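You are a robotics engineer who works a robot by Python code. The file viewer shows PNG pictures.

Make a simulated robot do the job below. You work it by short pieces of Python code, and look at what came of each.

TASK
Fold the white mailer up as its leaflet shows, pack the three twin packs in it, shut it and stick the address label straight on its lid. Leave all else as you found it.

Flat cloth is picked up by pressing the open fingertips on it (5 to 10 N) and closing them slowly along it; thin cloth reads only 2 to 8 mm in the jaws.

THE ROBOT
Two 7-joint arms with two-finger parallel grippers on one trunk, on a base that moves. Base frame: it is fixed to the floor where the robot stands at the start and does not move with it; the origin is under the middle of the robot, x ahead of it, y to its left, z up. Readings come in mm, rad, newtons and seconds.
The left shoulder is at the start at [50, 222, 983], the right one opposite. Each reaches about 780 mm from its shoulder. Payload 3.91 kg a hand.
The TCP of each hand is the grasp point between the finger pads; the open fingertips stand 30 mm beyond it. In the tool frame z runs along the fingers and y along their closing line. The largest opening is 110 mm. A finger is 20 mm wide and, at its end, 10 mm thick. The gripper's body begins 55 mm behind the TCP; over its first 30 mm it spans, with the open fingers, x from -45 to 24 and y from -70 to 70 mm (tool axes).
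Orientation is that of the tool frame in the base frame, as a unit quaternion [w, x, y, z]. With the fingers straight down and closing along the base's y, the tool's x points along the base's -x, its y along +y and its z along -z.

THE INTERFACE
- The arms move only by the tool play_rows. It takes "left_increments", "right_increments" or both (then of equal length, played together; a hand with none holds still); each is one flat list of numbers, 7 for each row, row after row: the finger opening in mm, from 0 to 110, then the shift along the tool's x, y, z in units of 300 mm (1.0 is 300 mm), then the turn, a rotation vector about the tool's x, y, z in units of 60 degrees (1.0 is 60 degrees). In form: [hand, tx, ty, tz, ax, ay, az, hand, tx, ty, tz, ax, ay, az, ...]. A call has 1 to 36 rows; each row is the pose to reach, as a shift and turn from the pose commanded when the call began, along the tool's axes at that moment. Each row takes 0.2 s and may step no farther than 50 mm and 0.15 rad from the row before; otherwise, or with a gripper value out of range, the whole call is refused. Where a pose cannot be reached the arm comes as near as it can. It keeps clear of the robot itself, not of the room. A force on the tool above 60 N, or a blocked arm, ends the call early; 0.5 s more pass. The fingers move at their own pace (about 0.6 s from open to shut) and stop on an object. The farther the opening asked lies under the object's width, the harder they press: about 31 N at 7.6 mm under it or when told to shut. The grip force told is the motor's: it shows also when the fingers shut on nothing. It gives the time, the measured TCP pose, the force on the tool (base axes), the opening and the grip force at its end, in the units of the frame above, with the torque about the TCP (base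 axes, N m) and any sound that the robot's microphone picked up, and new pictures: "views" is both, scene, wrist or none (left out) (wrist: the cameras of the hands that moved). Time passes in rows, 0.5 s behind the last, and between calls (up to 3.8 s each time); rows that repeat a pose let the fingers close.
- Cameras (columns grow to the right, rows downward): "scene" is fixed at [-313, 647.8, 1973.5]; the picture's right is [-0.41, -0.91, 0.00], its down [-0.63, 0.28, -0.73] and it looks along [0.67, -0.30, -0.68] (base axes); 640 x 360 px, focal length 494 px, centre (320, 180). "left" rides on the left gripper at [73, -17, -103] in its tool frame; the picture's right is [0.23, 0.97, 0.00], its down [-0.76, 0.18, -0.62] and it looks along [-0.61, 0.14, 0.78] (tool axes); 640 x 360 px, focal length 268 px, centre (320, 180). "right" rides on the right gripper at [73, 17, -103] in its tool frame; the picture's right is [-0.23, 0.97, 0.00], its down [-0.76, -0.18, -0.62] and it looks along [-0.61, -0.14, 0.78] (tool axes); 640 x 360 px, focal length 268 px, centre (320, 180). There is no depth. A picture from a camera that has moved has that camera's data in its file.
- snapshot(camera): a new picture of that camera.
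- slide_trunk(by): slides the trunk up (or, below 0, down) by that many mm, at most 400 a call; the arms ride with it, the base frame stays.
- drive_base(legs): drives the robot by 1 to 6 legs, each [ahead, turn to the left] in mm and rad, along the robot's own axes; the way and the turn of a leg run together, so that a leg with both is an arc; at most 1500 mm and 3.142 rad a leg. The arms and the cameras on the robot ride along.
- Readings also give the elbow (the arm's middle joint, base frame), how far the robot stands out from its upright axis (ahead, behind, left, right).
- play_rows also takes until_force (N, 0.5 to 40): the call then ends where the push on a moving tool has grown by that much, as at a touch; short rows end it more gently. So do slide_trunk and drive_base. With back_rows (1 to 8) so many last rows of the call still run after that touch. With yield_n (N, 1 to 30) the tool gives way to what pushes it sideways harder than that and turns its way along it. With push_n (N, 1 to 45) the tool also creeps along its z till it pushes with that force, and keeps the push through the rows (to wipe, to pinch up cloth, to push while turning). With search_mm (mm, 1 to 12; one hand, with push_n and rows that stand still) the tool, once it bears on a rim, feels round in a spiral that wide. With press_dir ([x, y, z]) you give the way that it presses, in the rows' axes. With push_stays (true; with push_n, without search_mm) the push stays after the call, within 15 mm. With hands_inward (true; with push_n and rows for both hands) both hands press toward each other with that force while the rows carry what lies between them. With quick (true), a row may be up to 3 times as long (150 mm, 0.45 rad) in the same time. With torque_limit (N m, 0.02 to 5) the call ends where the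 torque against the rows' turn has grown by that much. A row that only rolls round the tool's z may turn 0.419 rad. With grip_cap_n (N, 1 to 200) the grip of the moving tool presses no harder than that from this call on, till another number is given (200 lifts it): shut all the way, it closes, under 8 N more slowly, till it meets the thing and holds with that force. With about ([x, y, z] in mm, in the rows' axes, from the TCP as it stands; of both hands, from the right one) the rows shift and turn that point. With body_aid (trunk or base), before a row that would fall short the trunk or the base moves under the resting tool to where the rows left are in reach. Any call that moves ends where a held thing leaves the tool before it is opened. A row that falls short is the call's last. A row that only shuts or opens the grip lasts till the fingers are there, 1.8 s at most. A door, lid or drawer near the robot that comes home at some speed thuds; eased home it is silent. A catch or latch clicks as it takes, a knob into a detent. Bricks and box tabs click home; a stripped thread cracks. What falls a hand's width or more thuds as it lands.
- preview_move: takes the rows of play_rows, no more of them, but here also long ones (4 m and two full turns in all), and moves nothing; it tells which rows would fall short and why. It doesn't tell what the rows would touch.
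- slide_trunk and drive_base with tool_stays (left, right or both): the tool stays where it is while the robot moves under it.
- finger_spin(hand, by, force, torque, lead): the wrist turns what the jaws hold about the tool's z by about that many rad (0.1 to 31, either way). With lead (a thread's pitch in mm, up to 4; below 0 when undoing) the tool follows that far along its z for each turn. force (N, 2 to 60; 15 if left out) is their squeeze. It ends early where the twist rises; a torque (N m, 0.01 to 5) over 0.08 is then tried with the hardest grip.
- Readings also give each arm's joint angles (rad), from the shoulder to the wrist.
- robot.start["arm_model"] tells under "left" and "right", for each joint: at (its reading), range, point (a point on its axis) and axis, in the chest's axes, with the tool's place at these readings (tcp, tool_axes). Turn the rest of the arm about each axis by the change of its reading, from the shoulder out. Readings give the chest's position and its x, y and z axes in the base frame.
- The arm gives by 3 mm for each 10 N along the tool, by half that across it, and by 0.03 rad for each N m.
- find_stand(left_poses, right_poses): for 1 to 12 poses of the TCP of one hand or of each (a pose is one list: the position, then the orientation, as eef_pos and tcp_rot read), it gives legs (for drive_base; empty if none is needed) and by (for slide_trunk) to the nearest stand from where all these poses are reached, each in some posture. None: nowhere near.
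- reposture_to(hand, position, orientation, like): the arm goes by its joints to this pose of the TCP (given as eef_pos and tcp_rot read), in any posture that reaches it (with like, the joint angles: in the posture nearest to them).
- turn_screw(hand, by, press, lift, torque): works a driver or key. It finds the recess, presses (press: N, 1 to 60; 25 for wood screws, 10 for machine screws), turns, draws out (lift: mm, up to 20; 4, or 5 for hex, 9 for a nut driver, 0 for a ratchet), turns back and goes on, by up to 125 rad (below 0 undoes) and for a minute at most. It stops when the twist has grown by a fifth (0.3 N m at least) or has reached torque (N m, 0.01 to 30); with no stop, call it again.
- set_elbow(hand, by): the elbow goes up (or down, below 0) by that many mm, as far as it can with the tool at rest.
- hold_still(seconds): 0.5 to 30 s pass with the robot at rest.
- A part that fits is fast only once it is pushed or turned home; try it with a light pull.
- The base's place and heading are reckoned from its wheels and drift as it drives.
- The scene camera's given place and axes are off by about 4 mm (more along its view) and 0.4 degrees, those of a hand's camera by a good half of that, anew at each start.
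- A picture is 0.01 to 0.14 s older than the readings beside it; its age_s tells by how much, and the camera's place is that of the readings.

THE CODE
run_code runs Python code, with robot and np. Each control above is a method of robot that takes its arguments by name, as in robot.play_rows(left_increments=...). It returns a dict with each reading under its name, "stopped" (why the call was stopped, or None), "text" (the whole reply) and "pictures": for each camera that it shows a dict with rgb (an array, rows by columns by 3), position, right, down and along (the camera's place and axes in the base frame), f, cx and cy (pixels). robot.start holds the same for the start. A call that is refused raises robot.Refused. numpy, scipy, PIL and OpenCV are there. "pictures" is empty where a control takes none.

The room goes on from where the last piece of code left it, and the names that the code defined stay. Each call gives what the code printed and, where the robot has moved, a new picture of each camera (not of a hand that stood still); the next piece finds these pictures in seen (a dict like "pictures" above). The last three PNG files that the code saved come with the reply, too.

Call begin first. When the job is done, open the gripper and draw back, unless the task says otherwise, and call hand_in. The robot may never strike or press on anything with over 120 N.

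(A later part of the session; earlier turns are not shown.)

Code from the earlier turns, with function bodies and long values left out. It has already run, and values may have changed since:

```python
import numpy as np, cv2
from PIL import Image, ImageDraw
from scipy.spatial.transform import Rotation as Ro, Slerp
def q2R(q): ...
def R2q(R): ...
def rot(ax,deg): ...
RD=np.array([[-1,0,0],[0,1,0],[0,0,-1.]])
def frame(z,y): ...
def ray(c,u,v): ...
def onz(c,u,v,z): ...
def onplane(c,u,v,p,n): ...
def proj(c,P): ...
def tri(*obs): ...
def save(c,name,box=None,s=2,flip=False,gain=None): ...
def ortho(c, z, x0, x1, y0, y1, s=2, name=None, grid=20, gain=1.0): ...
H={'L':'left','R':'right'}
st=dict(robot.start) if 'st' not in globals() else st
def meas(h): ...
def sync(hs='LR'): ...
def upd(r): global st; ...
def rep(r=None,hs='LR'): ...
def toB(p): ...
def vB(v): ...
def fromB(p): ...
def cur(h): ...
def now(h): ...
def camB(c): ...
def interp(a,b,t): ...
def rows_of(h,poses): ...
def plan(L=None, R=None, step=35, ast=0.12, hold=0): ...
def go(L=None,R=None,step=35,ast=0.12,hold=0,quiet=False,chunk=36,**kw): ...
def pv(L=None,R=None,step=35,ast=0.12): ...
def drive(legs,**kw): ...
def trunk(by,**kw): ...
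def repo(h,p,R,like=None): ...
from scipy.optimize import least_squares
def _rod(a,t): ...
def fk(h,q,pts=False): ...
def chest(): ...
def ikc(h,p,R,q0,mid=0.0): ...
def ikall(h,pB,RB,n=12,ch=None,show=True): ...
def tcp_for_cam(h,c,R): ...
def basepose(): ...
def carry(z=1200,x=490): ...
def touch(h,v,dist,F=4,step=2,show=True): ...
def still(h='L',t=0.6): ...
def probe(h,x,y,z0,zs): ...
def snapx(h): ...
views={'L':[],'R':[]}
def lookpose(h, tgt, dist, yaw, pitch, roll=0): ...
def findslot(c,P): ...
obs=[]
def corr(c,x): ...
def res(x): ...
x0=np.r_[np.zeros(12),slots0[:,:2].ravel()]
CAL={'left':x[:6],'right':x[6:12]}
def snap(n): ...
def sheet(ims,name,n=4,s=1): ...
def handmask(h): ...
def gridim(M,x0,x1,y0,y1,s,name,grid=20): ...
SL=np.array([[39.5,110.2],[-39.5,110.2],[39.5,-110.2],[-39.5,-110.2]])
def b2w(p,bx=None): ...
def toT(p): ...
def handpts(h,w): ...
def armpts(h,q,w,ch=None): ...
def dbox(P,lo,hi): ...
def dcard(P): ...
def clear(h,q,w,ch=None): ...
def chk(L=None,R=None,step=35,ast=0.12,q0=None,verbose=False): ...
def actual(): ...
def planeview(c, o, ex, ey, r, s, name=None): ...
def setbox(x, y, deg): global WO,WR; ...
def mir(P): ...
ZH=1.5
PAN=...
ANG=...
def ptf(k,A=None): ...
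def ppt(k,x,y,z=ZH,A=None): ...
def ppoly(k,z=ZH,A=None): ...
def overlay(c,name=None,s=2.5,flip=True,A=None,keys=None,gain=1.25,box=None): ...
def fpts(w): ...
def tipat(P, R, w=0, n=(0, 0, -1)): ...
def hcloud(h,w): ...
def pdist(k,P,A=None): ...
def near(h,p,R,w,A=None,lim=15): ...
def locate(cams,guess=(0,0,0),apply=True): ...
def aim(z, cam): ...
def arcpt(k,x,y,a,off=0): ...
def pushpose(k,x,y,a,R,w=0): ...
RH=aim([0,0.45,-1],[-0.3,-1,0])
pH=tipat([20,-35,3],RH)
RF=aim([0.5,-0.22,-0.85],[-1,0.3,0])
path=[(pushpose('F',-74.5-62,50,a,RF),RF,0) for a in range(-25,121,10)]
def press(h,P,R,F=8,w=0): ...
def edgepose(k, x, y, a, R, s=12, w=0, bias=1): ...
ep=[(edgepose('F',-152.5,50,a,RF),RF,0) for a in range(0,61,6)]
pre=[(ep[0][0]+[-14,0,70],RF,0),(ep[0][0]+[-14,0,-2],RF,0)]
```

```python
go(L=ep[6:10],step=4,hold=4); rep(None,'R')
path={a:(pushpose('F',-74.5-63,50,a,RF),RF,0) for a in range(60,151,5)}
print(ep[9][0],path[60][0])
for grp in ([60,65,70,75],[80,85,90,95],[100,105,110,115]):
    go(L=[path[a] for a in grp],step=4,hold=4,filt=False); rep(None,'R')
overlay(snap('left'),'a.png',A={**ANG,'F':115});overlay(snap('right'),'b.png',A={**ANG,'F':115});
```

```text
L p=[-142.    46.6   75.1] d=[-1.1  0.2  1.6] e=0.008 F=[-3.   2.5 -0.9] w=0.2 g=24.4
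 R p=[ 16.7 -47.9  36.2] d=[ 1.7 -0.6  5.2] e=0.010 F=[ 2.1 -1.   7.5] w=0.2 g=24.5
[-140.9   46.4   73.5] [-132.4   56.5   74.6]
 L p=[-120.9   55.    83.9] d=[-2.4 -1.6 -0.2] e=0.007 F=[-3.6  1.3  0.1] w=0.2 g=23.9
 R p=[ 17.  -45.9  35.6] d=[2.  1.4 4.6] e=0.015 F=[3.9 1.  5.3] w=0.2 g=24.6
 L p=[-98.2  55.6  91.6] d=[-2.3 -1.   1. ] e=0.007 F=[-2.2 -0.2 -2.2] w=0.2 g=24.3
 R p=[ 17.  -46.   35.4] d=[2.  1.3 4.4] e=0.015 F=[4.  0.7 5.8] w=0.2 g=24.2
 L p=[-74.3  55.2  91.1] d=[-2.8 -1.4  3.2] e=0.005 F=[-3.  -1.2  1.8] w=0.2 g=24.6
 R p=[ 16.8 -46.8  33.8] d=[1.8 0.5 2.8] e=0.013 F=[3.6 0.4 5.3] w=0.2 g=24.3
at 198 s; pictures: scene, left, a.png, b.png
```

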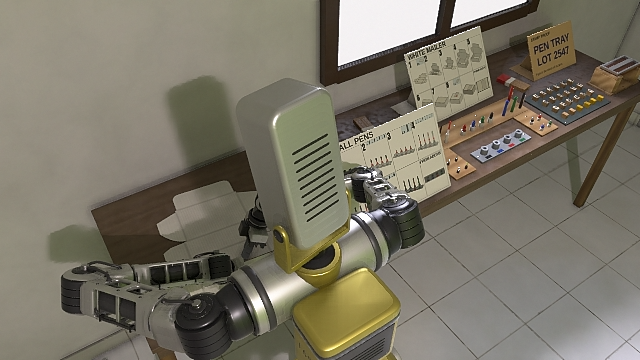

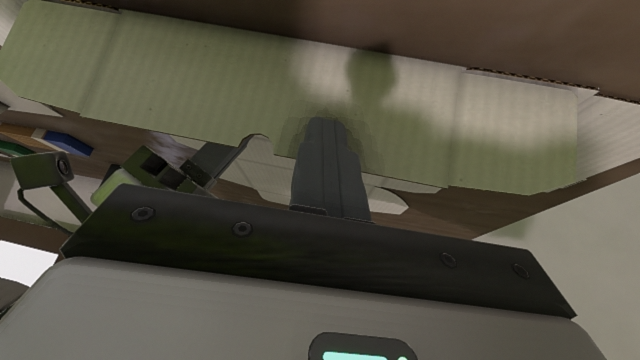

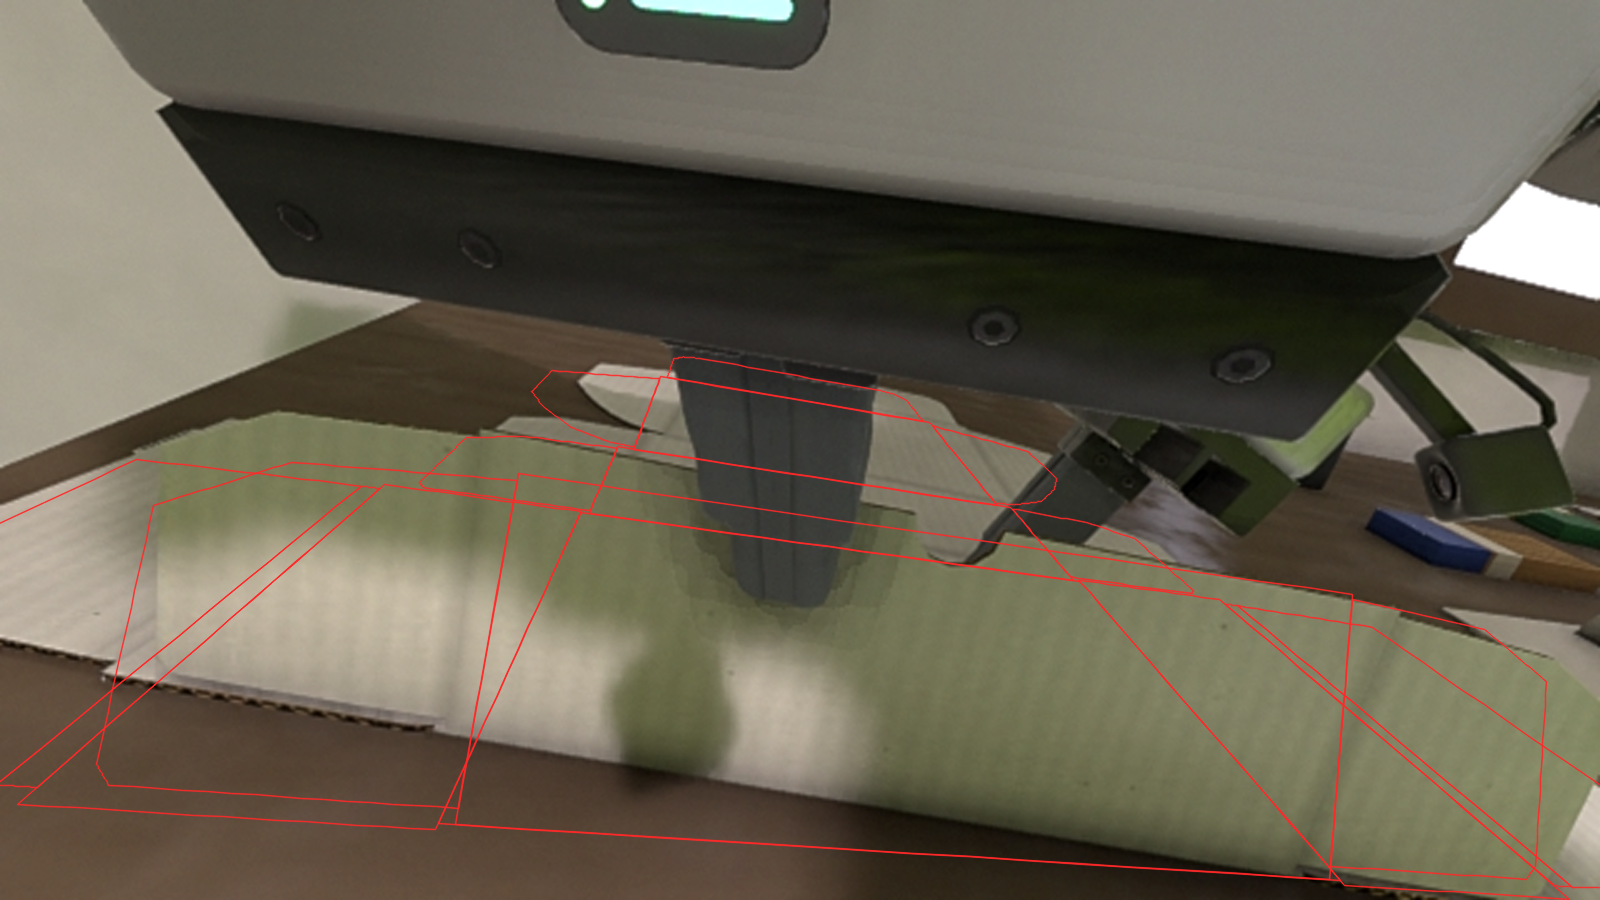

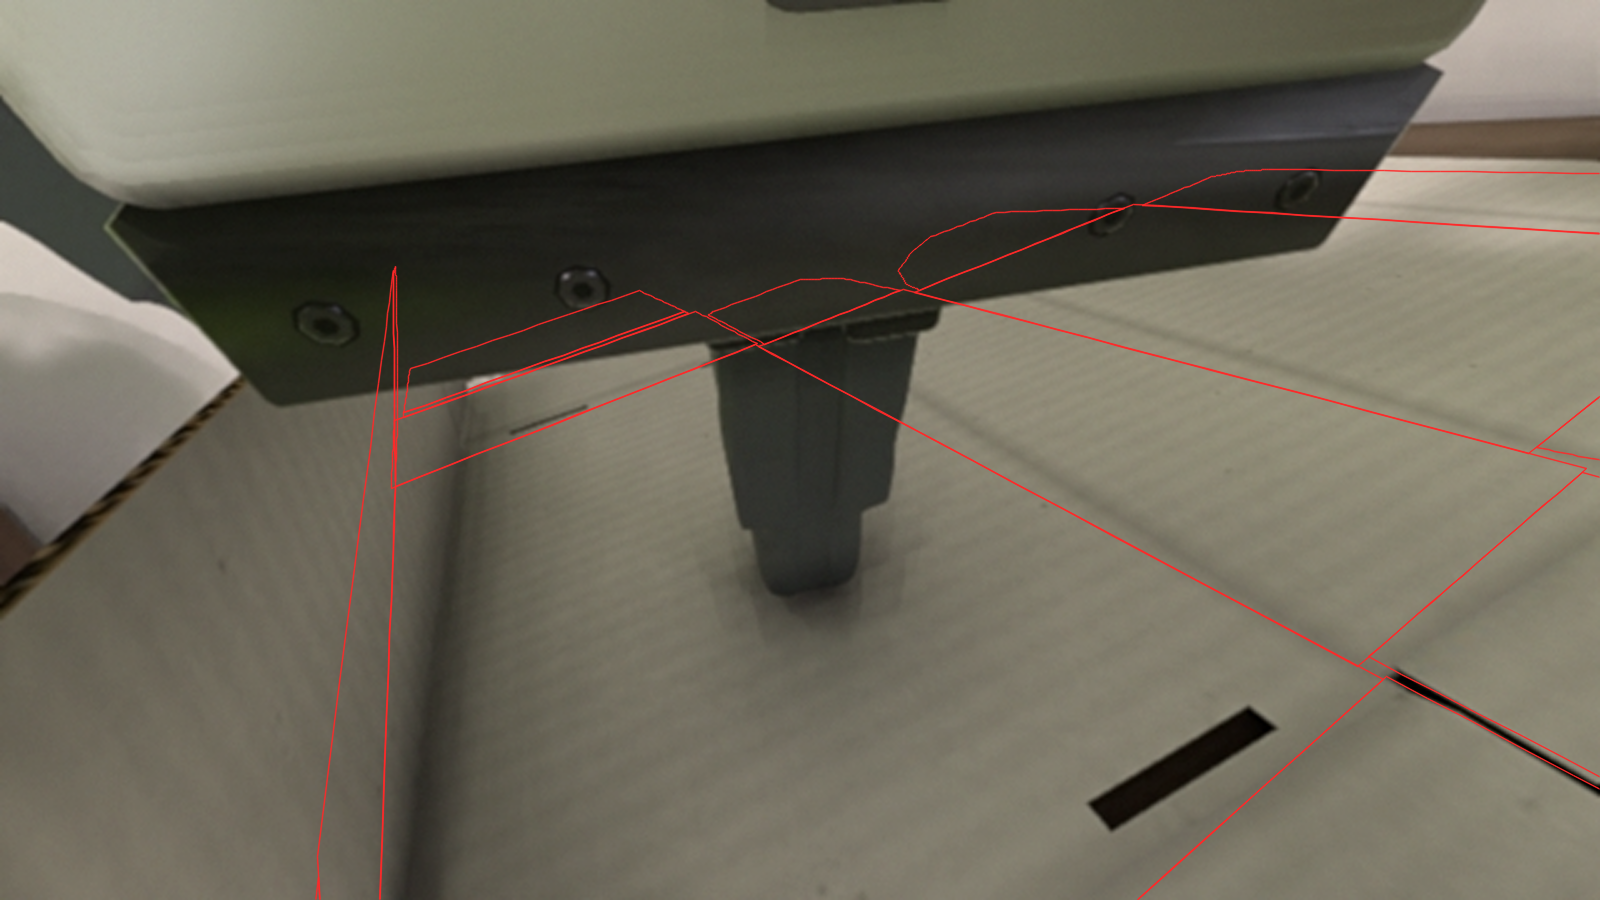

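```python
cA=snap('right'); cAl=snap('left')
go(L=[path[a] for a in (100,85,70,60)]+[(path[60][0]+[-15,10,10],RF,0)],step=6,hold=2)
Rl=aim([0.1,-0.45,-0.85],[-0.3,1,0])
go(L=[([-140,110,150],RF,0),([-70,130,170],Rl,110)],hold=1)
cl=snap('left'); cr=snap('right')
ortho(cl,3,-200,200,-250,300,s=2.4,name='a.png')
overlay(cr,'b.png',A={**ANG,'F':80});
```

```text
L p=[-149.3   65.7   87.1] d=[-1.3 -0.6  1.7] e=0.001 F=[-0.4 -0.5 -0.5] w=0.2 g=24.4
  !! left hand out of reach, approached as far as the arm can: row 2 (row 2: joint 4 at its end (1 is at the shoulder); short by 6.0 mm and 0.0 rad)
 L p=[-142.3   90.6  122.9] d=[0. 0. 0.] e=0.000 F=[-0.1  0.3 -0.2] w=0.2 g=24.4
at 203 s; pictures: scene, left, a.png, b.png
```

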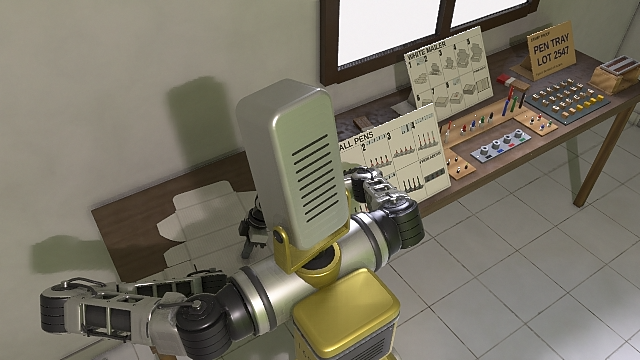

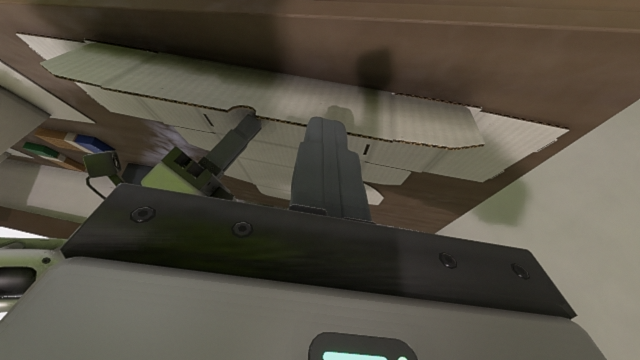

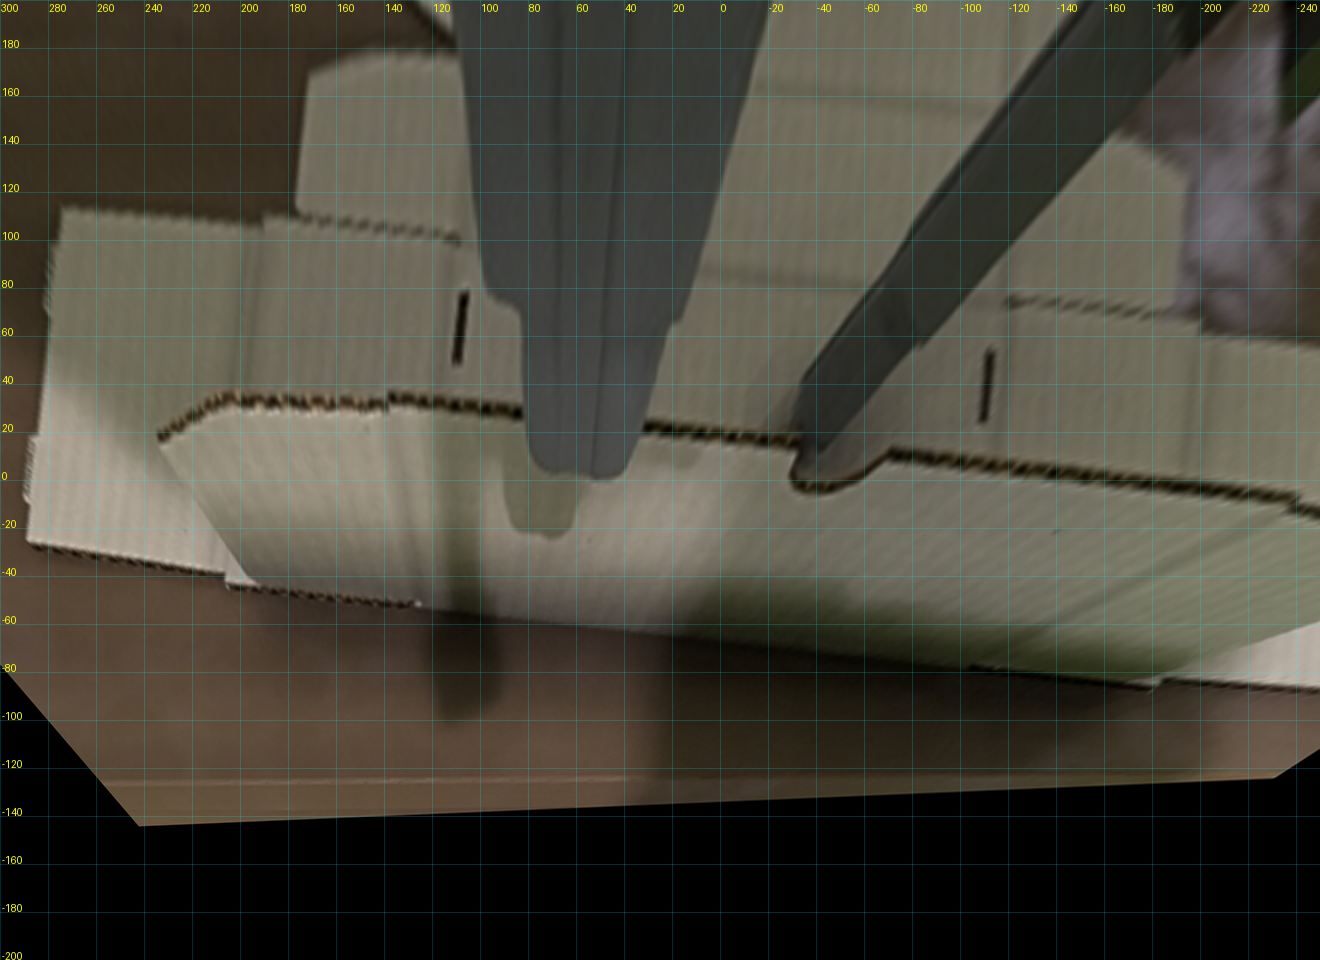

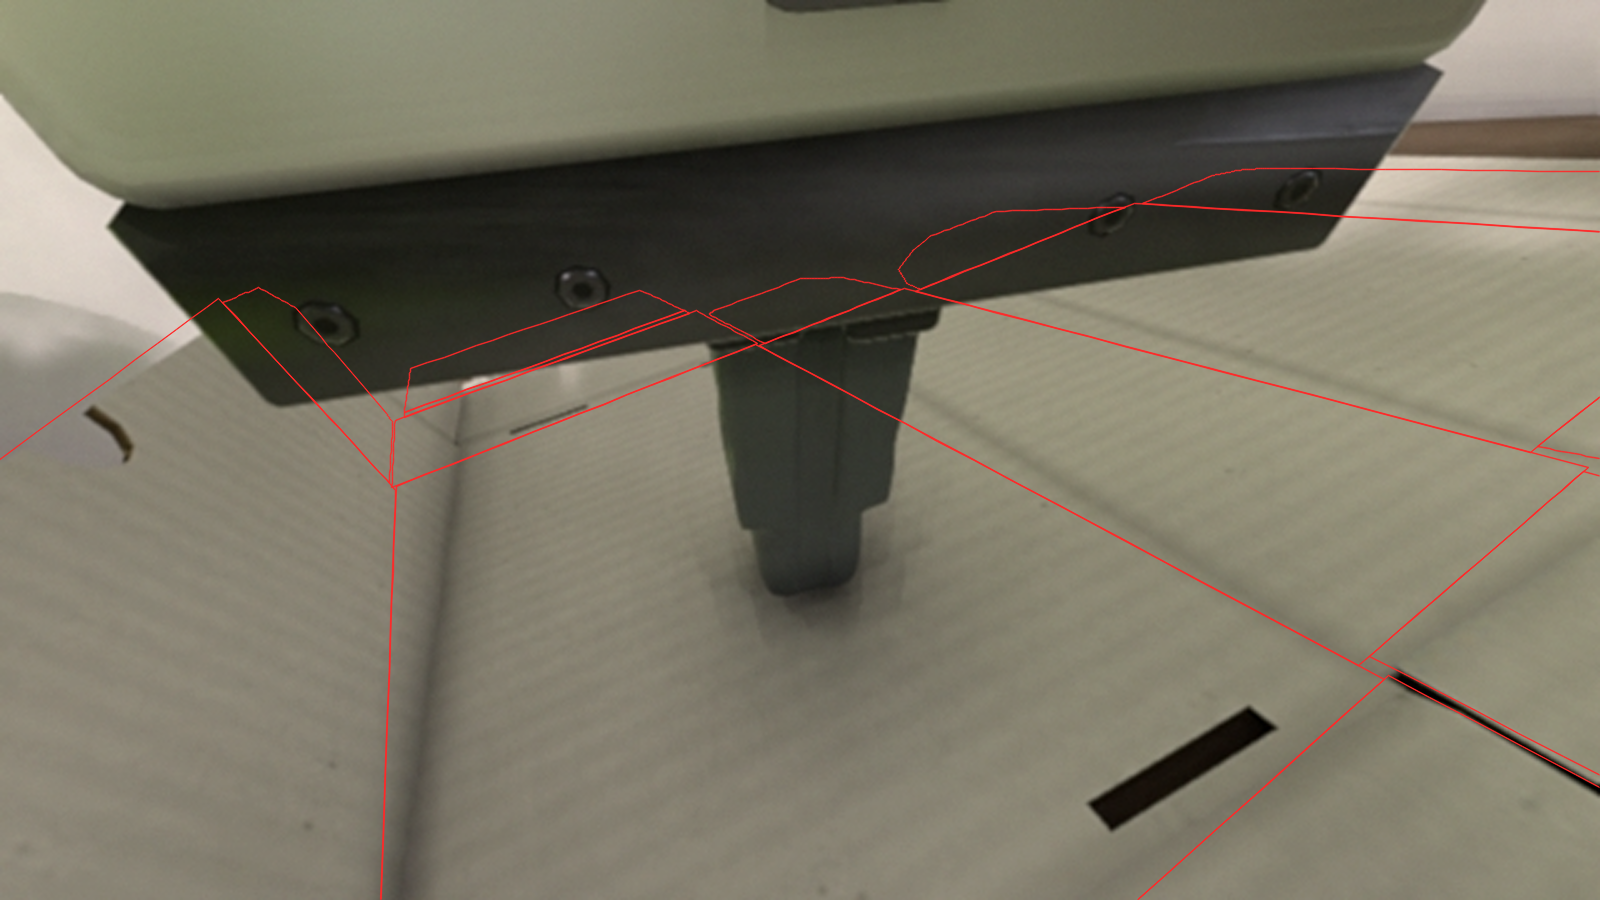

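```python
lib7=r'''
def uf(x,y,s=2.5): return np.array([640-x/s,360-y/s])
def fit(obs,keys,pose=False,apply=False,x0=(0,0,0)):
    # obs: (cam,panel,x,y,z,(u,v)); cameras given in the present work frame
    n=len(keys)
    def f(x):
        A={**ANG,**dict(zip(keys,x[:n]))}; bx=x[n:] if pose else x0
        return np.concatenate([proj(c,b2w(ppt(k,X,Y,Z,A),bx))-np.array(uv) for c,k,X,Y,Z,uv in obs]+[0.002*(x[:n]-np.array([ANG[k] for k in keys]))])
    s=least_squares(f,np.r_[[ANG[k] for k in keys],list(x0) if pose else []])
    print(dict(zip(keys,s.x[:n].round(1).tolist())),s.x[n:].round(2).tolist(),'res px',s.fun[:2*len(obs)].round(1).tolist())
    if apply:
        ANG.update(dict(zip(keys,s.x[:n])))
        if pose: setbox(*s.x[n:])
    return s.x
def recam(c,x,y,deg):
    d=dict(c); R=rot('z',deg); d['position']=R.T@(c['position']-np.array([x,y,0]))
    for k in ('right','down','along'): d[k]=R.T@c[k]
    return d
'''
exec(lib7)
ANG['F']=75
bx=locate([cl,cr],guess=(12.2,2.5,-6.2),apply=False)
fit([(cl,'F',-152.5,113.5,1.5,proj(cl,[33,139,3])),(cl,'F',-152.5,-113.5,1.5,proj(cl,[-7,-240,3]))],['F'],x0=bx)
fit([(cAl,'F',-152.5,113.5,0,uf(480,431)),(cAl,'F',-152.5,-113.5,0,uf(1398,610))],['F'],x0=bx)
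```

```text
few [] []
{'F': 101.4} [] res px [25.4, -8.5, 9.0, 5.8]
{'F': 133.9} [] res px [63.2, -57.7, 24.1, -35.4]
at 203 s; pictures: none, as the robot has not moved
```

```python
lib7+=r'''
def locate(cams,guess=(0,0,0),apply=True):
    A=[];B=[]
    for c in cams:
        c2=recam(c,*guess)
        for s_ in SL:
            if (np.array([*s_,3])-c2['position'])@c2['along']<20: continue
            f=findslot(c2,np.array([*s_,3]))
            if f is not None: A.append(s_);B.append(b2w(f,guess)[:2])
    A=np.array(A);B=np.array(B)
    if len(A)<2: print('few',A,B); return None
    f=lambda x:np.r_[(np.array([b2w([*a,0],x)[:2] for a in A])-B).ravel(),0.3*(x[2]-guess[2])]
    s=least_squares(f,np.array(guess,float)); print('box',s.x.round(2).tolist(),'n',len(A),'res',np.abs(s.fun).max().round(1))
    if apply: setbox(*s.x)
    return s.x
'''
exec(lib7)
bx=locate([cl,cr],guess=(12.2,2.5,-6.2),apply=False)
if bx is None: bx=np.array([12.2,2.5,-6.2])
fit([(cl,'F',-152.5,113.5,1.5,proj(cl,[33,139,3])),(cl,'F',-152.5,-113.5,1.5,proj(cl,[-7,-240,3]))],['F'],x0=bx,apply=True)
fit([(cAl,'F',-152.5,113.5,0,uf(480,431)),(cAl,'F',-152.5,-113.5,0,uf(1398,610))],['F'],x0=bx)
overlay(recam(cl,*bx),'a.png');
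```

```text
box [11.11, 3.91, -6.04] n 4 res 2.2
{'F': 64.9} [] res px [-0.3, -0.6, 1.4, -0.3]
{'F': 101.1} [] res px [-0.4, -2.1, 0.9, -1.5]
at 203 s; pictures: a.png
```

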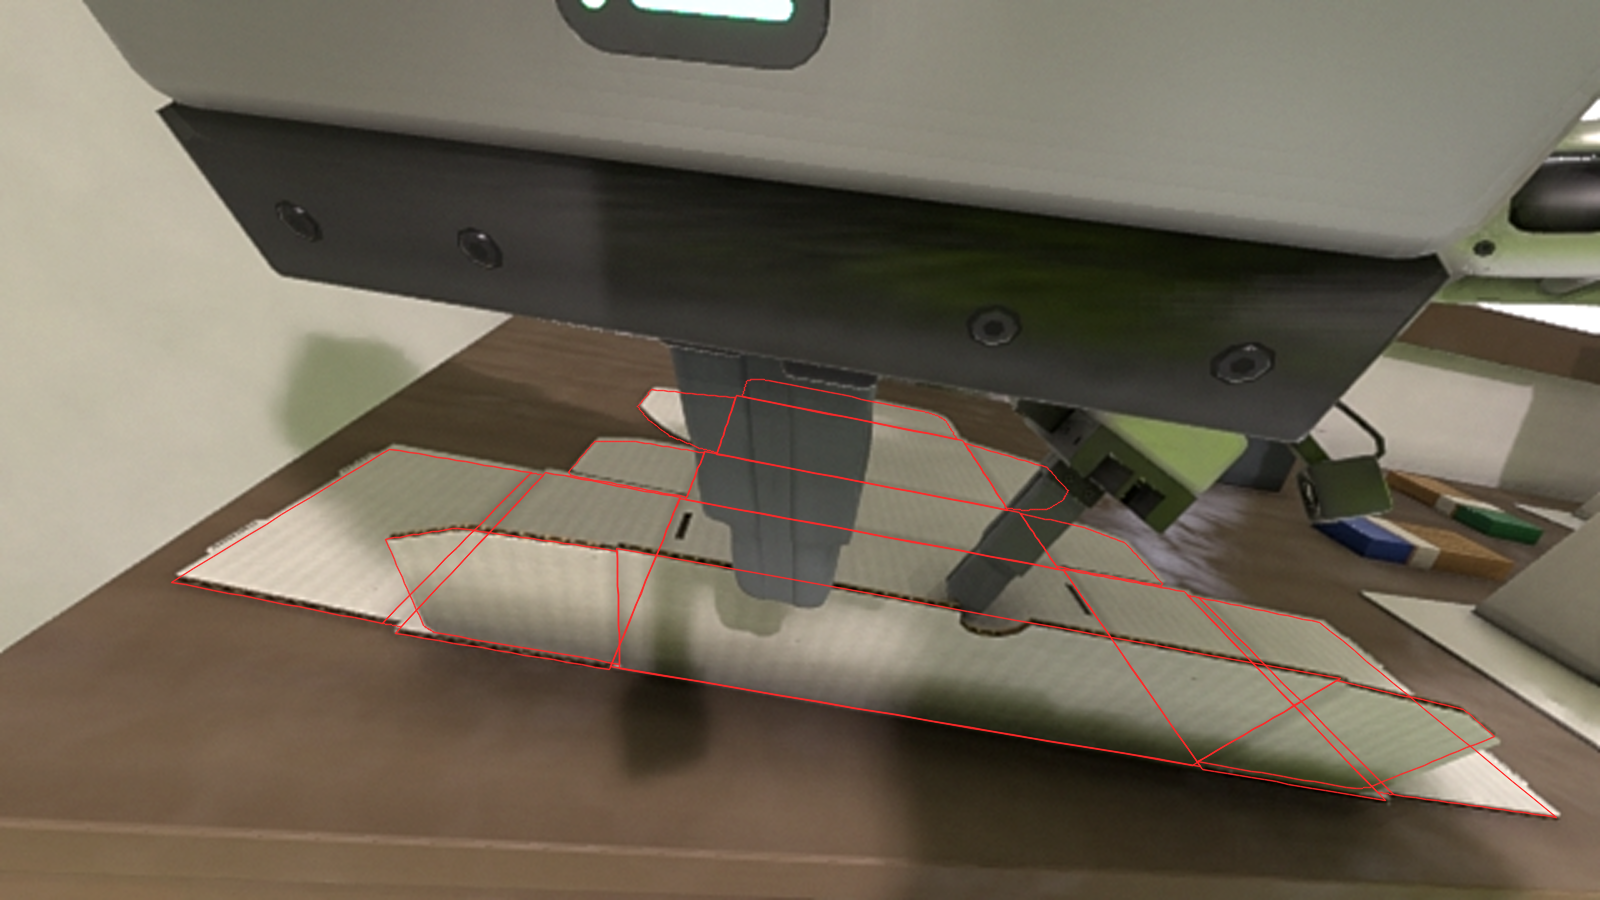

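```python
open('lib7.py','w').write(lib7)
setbox(*bx)
p,R=cur('R'); go(R=(p+[0,0,15],R,0),step=8,quiet=True); go(R=(p+[0,0,130],R,0),quiet=True)
go(L=[([-90,150,150],aim([0.2,-0.2,-1],[-1,0.3,0]),0),([-20,260,170],aim([0.1,-0.3,-1],[-1,0.3,0]),0)])
def pinch(k,x,y,zloc,camloc,A=None):
    # TCP at the panel's point (x,y), fingers along zloc (in the flat blank's axes)
    Rk,t=ptf(k,A); return Rk@np.array([x,y,ZH])+t, Rk@aim(zloc,camloc)
pP,RP=pinch('F',-74.5-62,-32,[1,0,0],[0,-1,0]); print(pP,RP[:,2])
print(near('R',pP,RP,40))
chk(R=[(pP-RP[:,2]*75,RP,40),(pP,RP,40)]); pv(R=[(pP-RP[:,2]*75,RP,40),(pP,RP,40)]);
```

```text
box in table frame [-38.   30.9   0. ] -6.63
 L p=[-20.6 260.5 172.7] d=[-0.5  0.4  1.9] e=0.003 F=[ 0.6 -0.7 -0.2] w=0.2 g=22.8
[-100.8  -32.    57.6] [ 0.4  0.  -0.9]
{}
9 rows {'Rmg': (0.32, 5), 'RtableF': (18.0, 8)}
  q R [1.23, 0.2, -1.91, 1.92, 0.7, -1.5, 0.44]
9 rows: every row is in reach
at 207 s; pictures: scene, right, left
```

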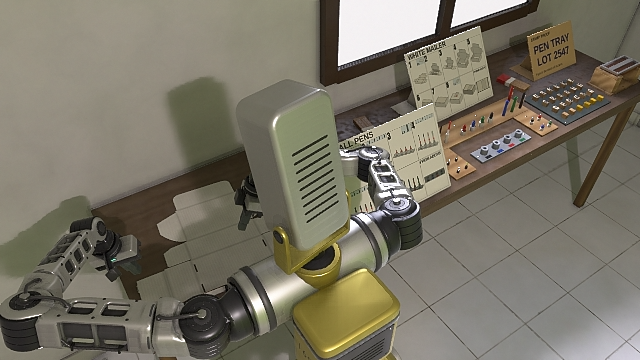

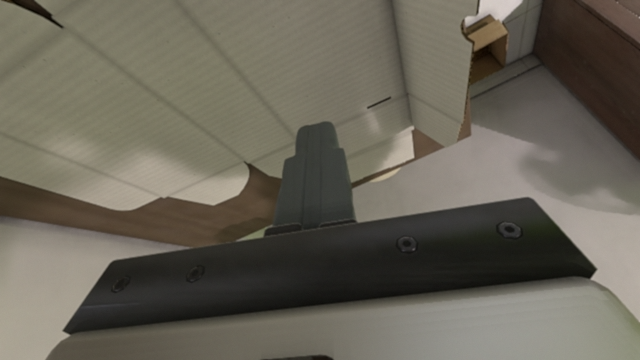

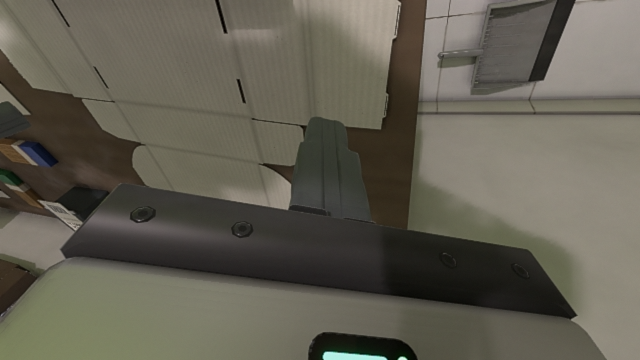

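```python
pP,RP=pinch('F',-74.5-62,-24,[1,0,0],[0,-1,0])
go(R=[(pP-RP[:,2]*75,RP,40)],hold=1)
overlay(snap('right'),'a.png',s=2)
go(R=[(pP,RP,30)],step=15,hold=1)
go(R=[(pP,RP,0)],hold=5,grip_cap_n=20)
overlay(snap('right'),'b.png',s=2);
```

```text
R p=[-134.6  -24.6  126. ] d=[-1.4 -0.4  0.3] e=0.004 F=[ 0.4 -0.5 -0.2] w=40.2 g=0.0
 R p=[-99.6 -24.7  57.8] d=[ 0.8 -0.5  0.1] e=0.002 F=[-0.1  0.2  0.2] w=30.3 g=0.0
 R p=[-100.8  -23.4   58.2] d=[0.  0.4 0.4] e=0.001 F=[-0.6 -0.7  1.1] w=2.8 g=18.3
at 214 s; pictures: scene, right, a.png, b.png
```

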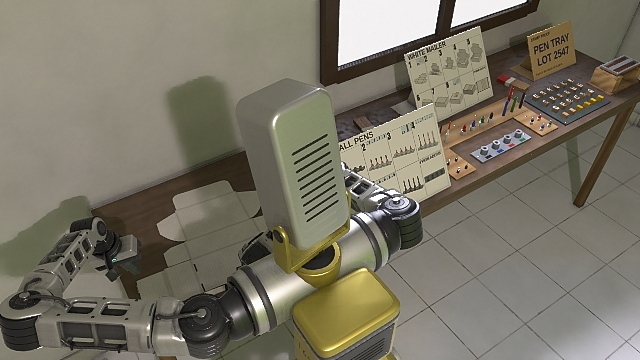

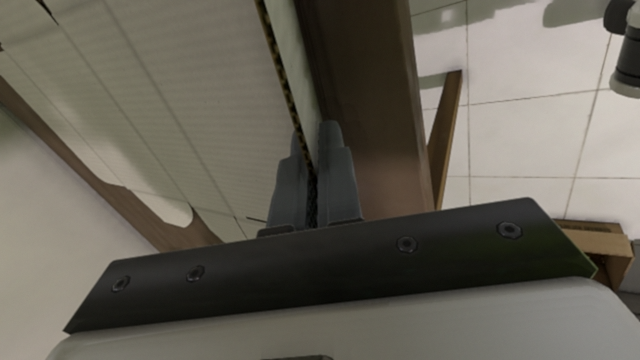

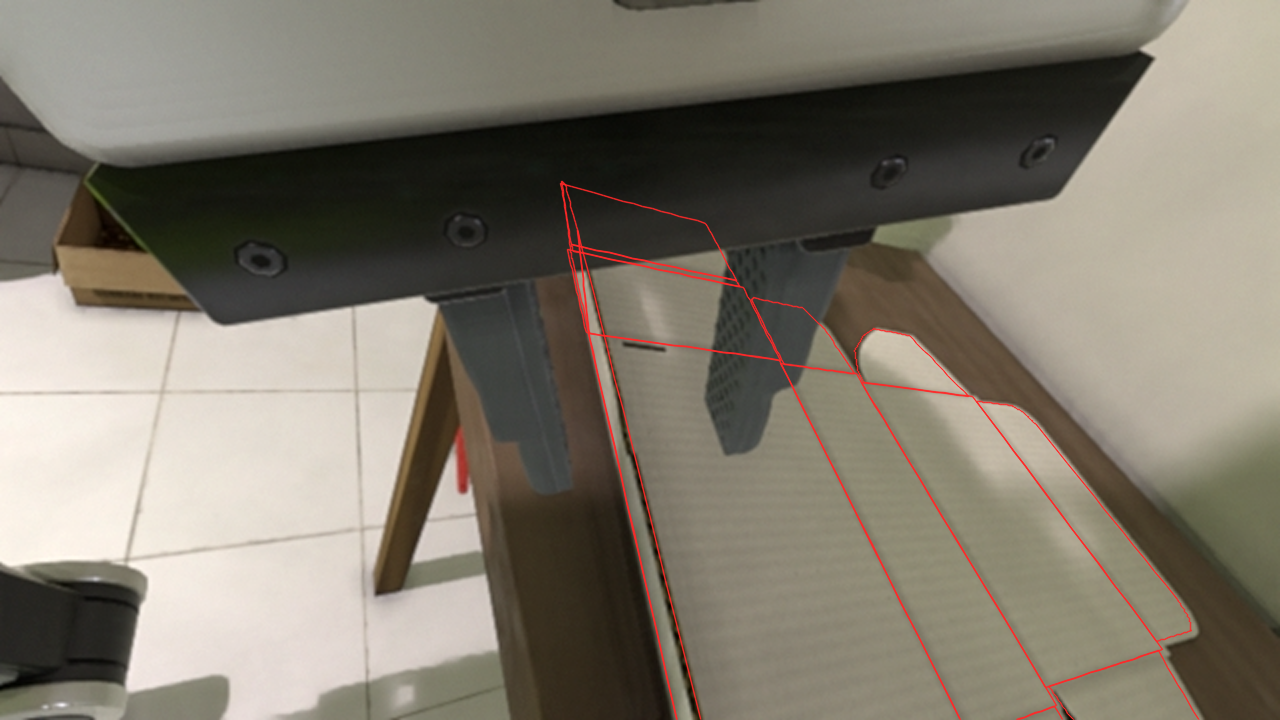

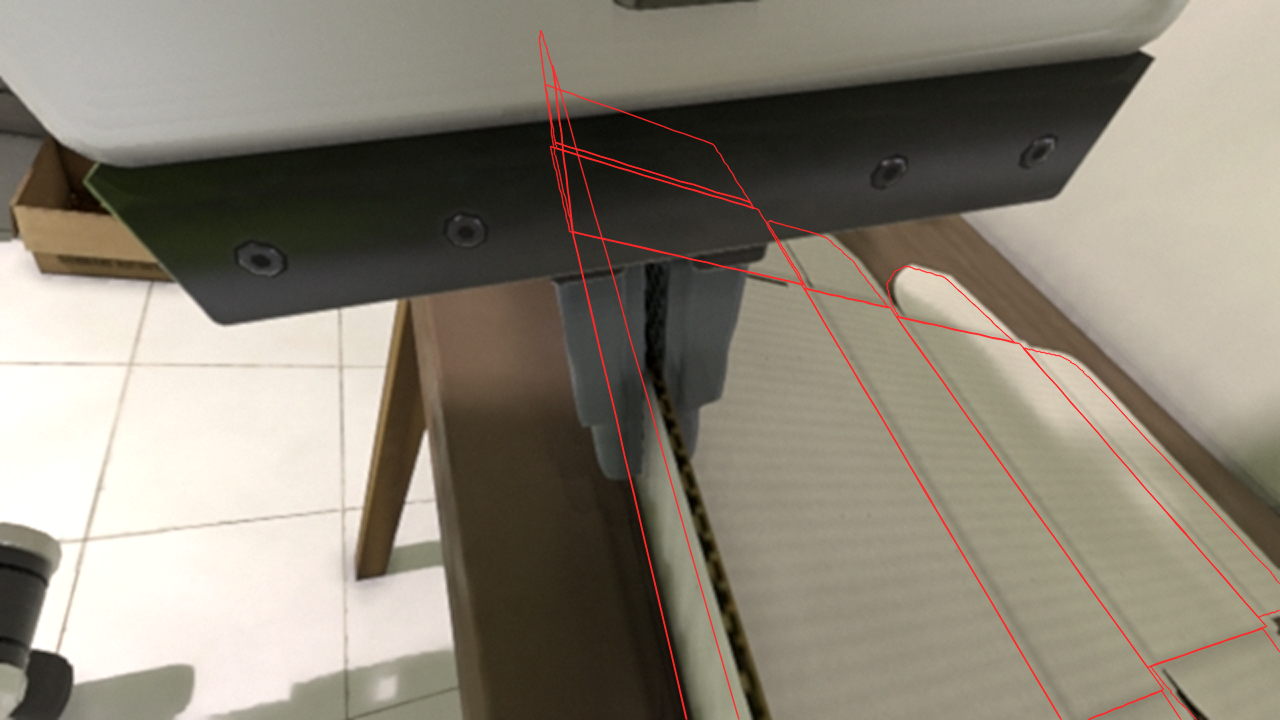

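```python
def fingerov(c,tool,w,name,box,s=6):
    im=cv2.resize(np.clip(c['rgb']*1.6,0,255).astype(np.uint8),None,fx=s,fy=s,interpolation=cv2.INTER_CUBIC)
    p,R=tool
    for sg in (-1,1):
        for L in ([(10,w/2,-45),(10,w/2,30),(10,w/2+10,30),(10,w/2+10,0),(10,w/2+14.5,0),(10,w/2+14.5,-45)],[(10,w/2,30),(-10,w/2,30),(-10,w/2,-45)]):
            P=np.array([(x,sg*y,z) for x,y,z in L])@R.T+p
            cv2.polylines(im,[(proj(c,P)*s-.5).round().astype(np.int32)],False,(255,40,40),1,cv2.LINE_AA)
    im=im[box[1]*s:box[3]*s,box[0]*s:box[2]*s]; Image.fromarray(im).save(name)
c=views['R'][0]; fingerov(corr(c,CAL['right']),c['tool'],110,'a.png',(130,80,540,260),4)
c=views['L'][0]; fingerov(corr(c,CAL['left']),c['tool'],110,'b.png',(110,80,520,260),4)
fingerov(snap('right'),now('R'),2.8,'c.png',(250,100,390,250),6)
```

```text
at 214 s; pictures: a.png, b.png, c.png
```

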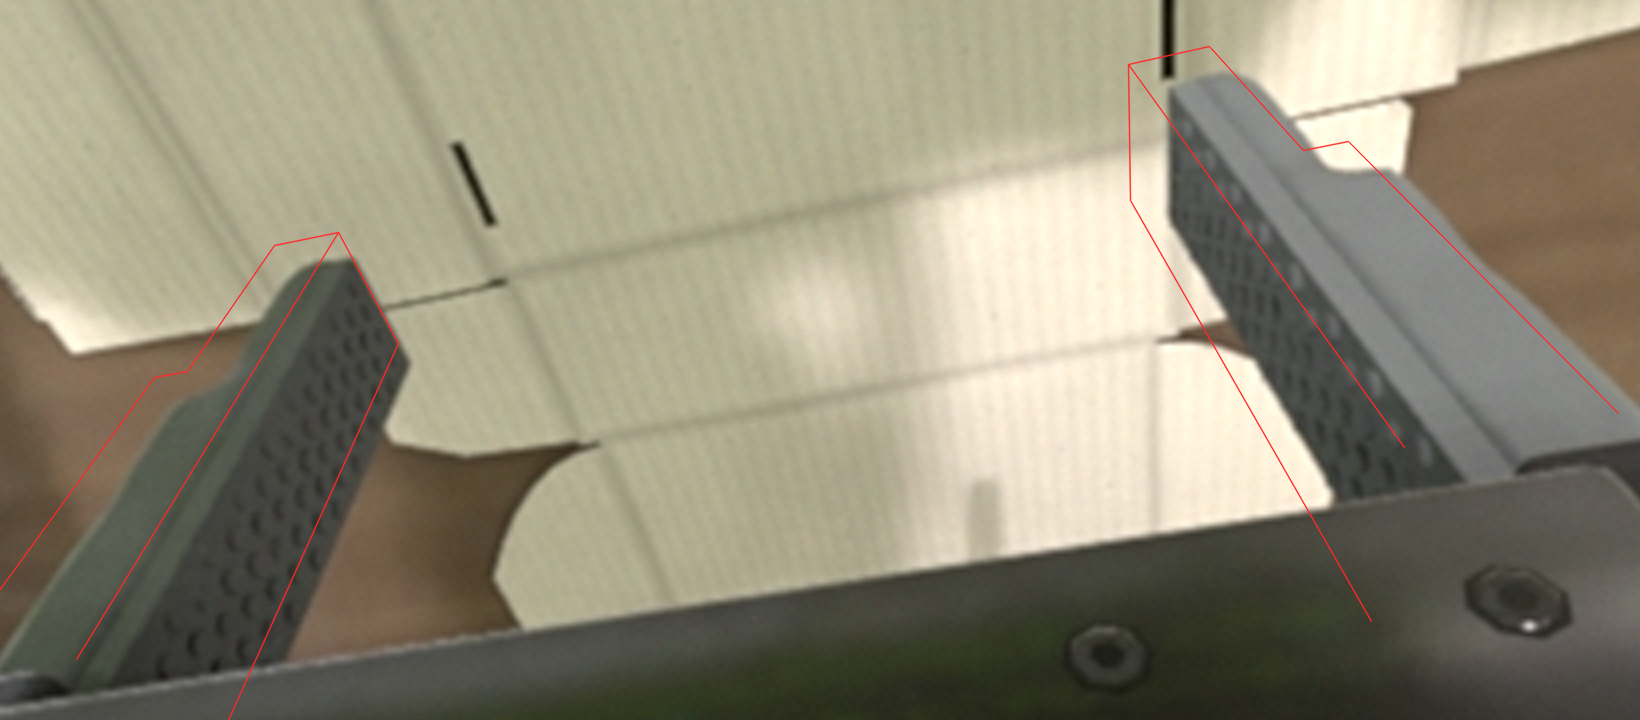

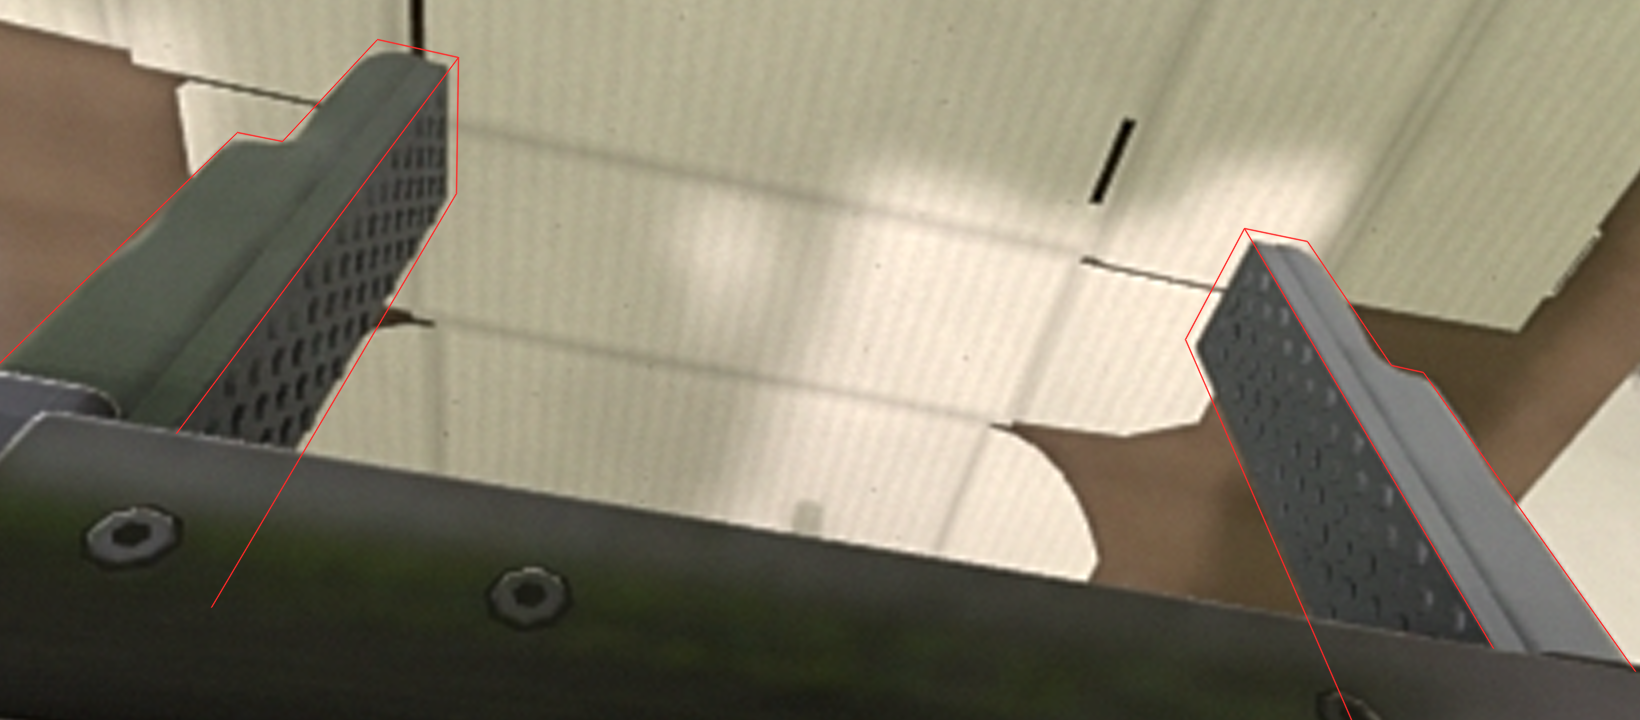

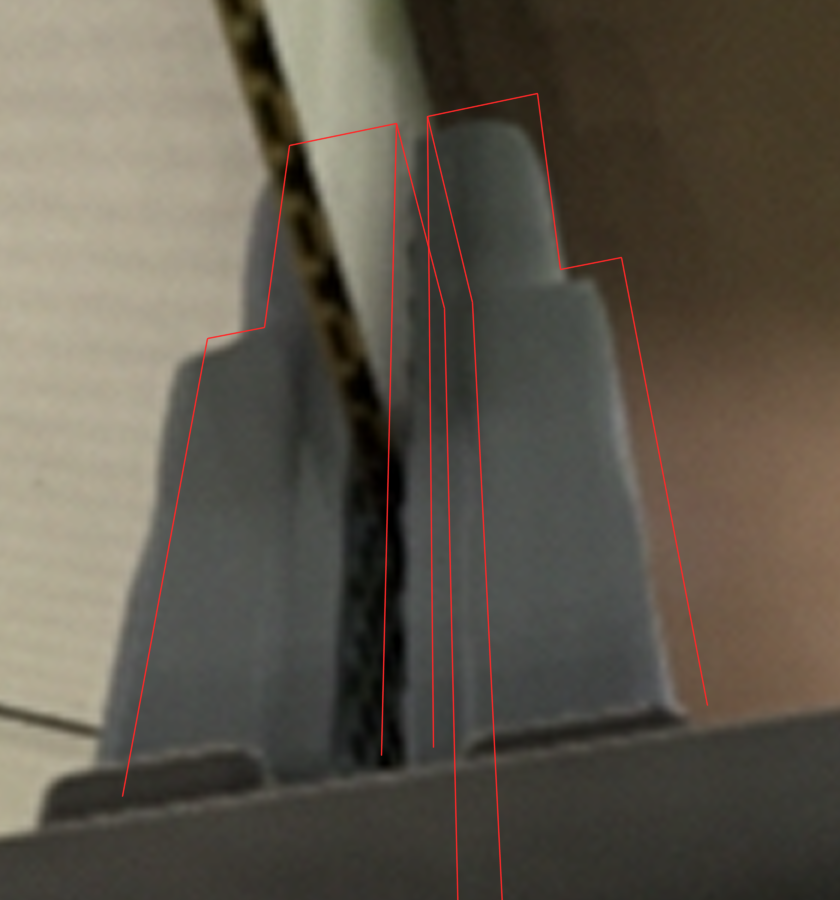

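```python
for h in 'LR':
    for c in views[h]:
        p,R=c['tool']; C=np.column_stack([c['right'],c['down'],c['along']])
        print(h,R.T@(c['position']-p),np.round(R.T@C[:,2],3).tolist())
MOUNT={}
for h in 'LR':
    ts=[c['tool'][1].T@(c['position']-c['tool'][0]) for c in views[h]]
    Rs_=Ro.from_matrix([c['tool'][1].T@np.column_stack([c['right'],c['down'],c['along']]) for c in views[h]]).mean().as_matrix()
    MOUNT[h]=(np.mean(ts,0),Rs_)
def fromtool(c,h,tool):
    p,R=tool; d=dict(c); d['position']=p+R@MOUNT[h][0]; d['right'],d['down'],d['along']=(R@MOUNT[h][1]).T; return d
def res2(x):
    out=[]; Ps=np.column_stack([x[12:20].reshape(4,2),np.full(4,3.)])
    for h,i,k,uv in obs:
        c=views[h][i]; c=corr(fromtool(c,h,c['tool']),x[:6] if h=='L' else x[6:12]); out+=list((proj(c,Ps[k])-uv)/0.8)
    out+=list(x[0:3]/2.5)+list(x[3:6]/0.005)+list(x[6:9]/2.5)+list(x[9:12]/0.005)
    return np.array(out)
s=least_squares(res2,x0,loss='soft_l1'); x=s.x
print(np.std(res2(x)[:-12])*.8); print(x[:3],np.degrees(x[3:6]).round(2).tolist(),x[6:9],np.degrees(x[9:12]).round(2).tolist()); print(x[12:].reshape(4,2))
c=camB(robot.snapshot(camera='right')['pictures']['right']); p,R=now('R'); print(R.T@(c['position']-p))
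```

```text
L [  71.9  -18.4 -102.2] [-0.606, 0.143, 0.783]
L [  71.2  -17.3 -102.3] [-0.606, 0.143, 0.782]
L [  70.6  -16.3 -102.7] [-0.608, 0.142, 0.781]
L [  72.4  -16.3 -103.5] [-0.608, 0.142, 0.781]
L [  72.6  -17.  -102.4] [-0.607, 0.139, 0.783]
L [  71.2  -17.  -102.3] [-0.608, 0.143, 0.781]
L [  71.2  -16.9 -102.9] [-0.606, 0.138, 0.783]
L [  71.7  -17.2 -101.6] [-0.607, 0.141, 0.782]
R [  70.9   20.  -104. ] [-0.607, -0.14, 0.782]
R [  72.7   18.7 -103.1] [-0.607, -0.141, 0.782]
R [  69.6   17.7 -101.6] [-0.608, -0.143, 0.781]
R [  69.    15.7 -103.1] [-0.606, -0.141, 0.783]
R [  71.8   18.7 -104. ] [-0.606, -0.142, 0.783]
R [  71.8   20.2 -102.2] [-0.606, -0.14, 0.783]
R [  72.6   17.5 -101.4] [-0.607, -0.142, 0.782]
R [  71.3   17.8 -101.9] [-0.607, -0.143, 0.781]
0.49474483336444247
[-1.2  0.4 -1.3] [-0.02, -0.21, -0.07] [-0.7 -3.   0.1] [-0.07, 0.04, -0.07]
[[  65.8   96.5]
 [ -12.3   96.6]
 [  65.6 -121.9]
 [ -12.5 -121.6]]
[  72.3   14.7 -102.3]
at 214 s; pictures: none, as the robot has not moved
```

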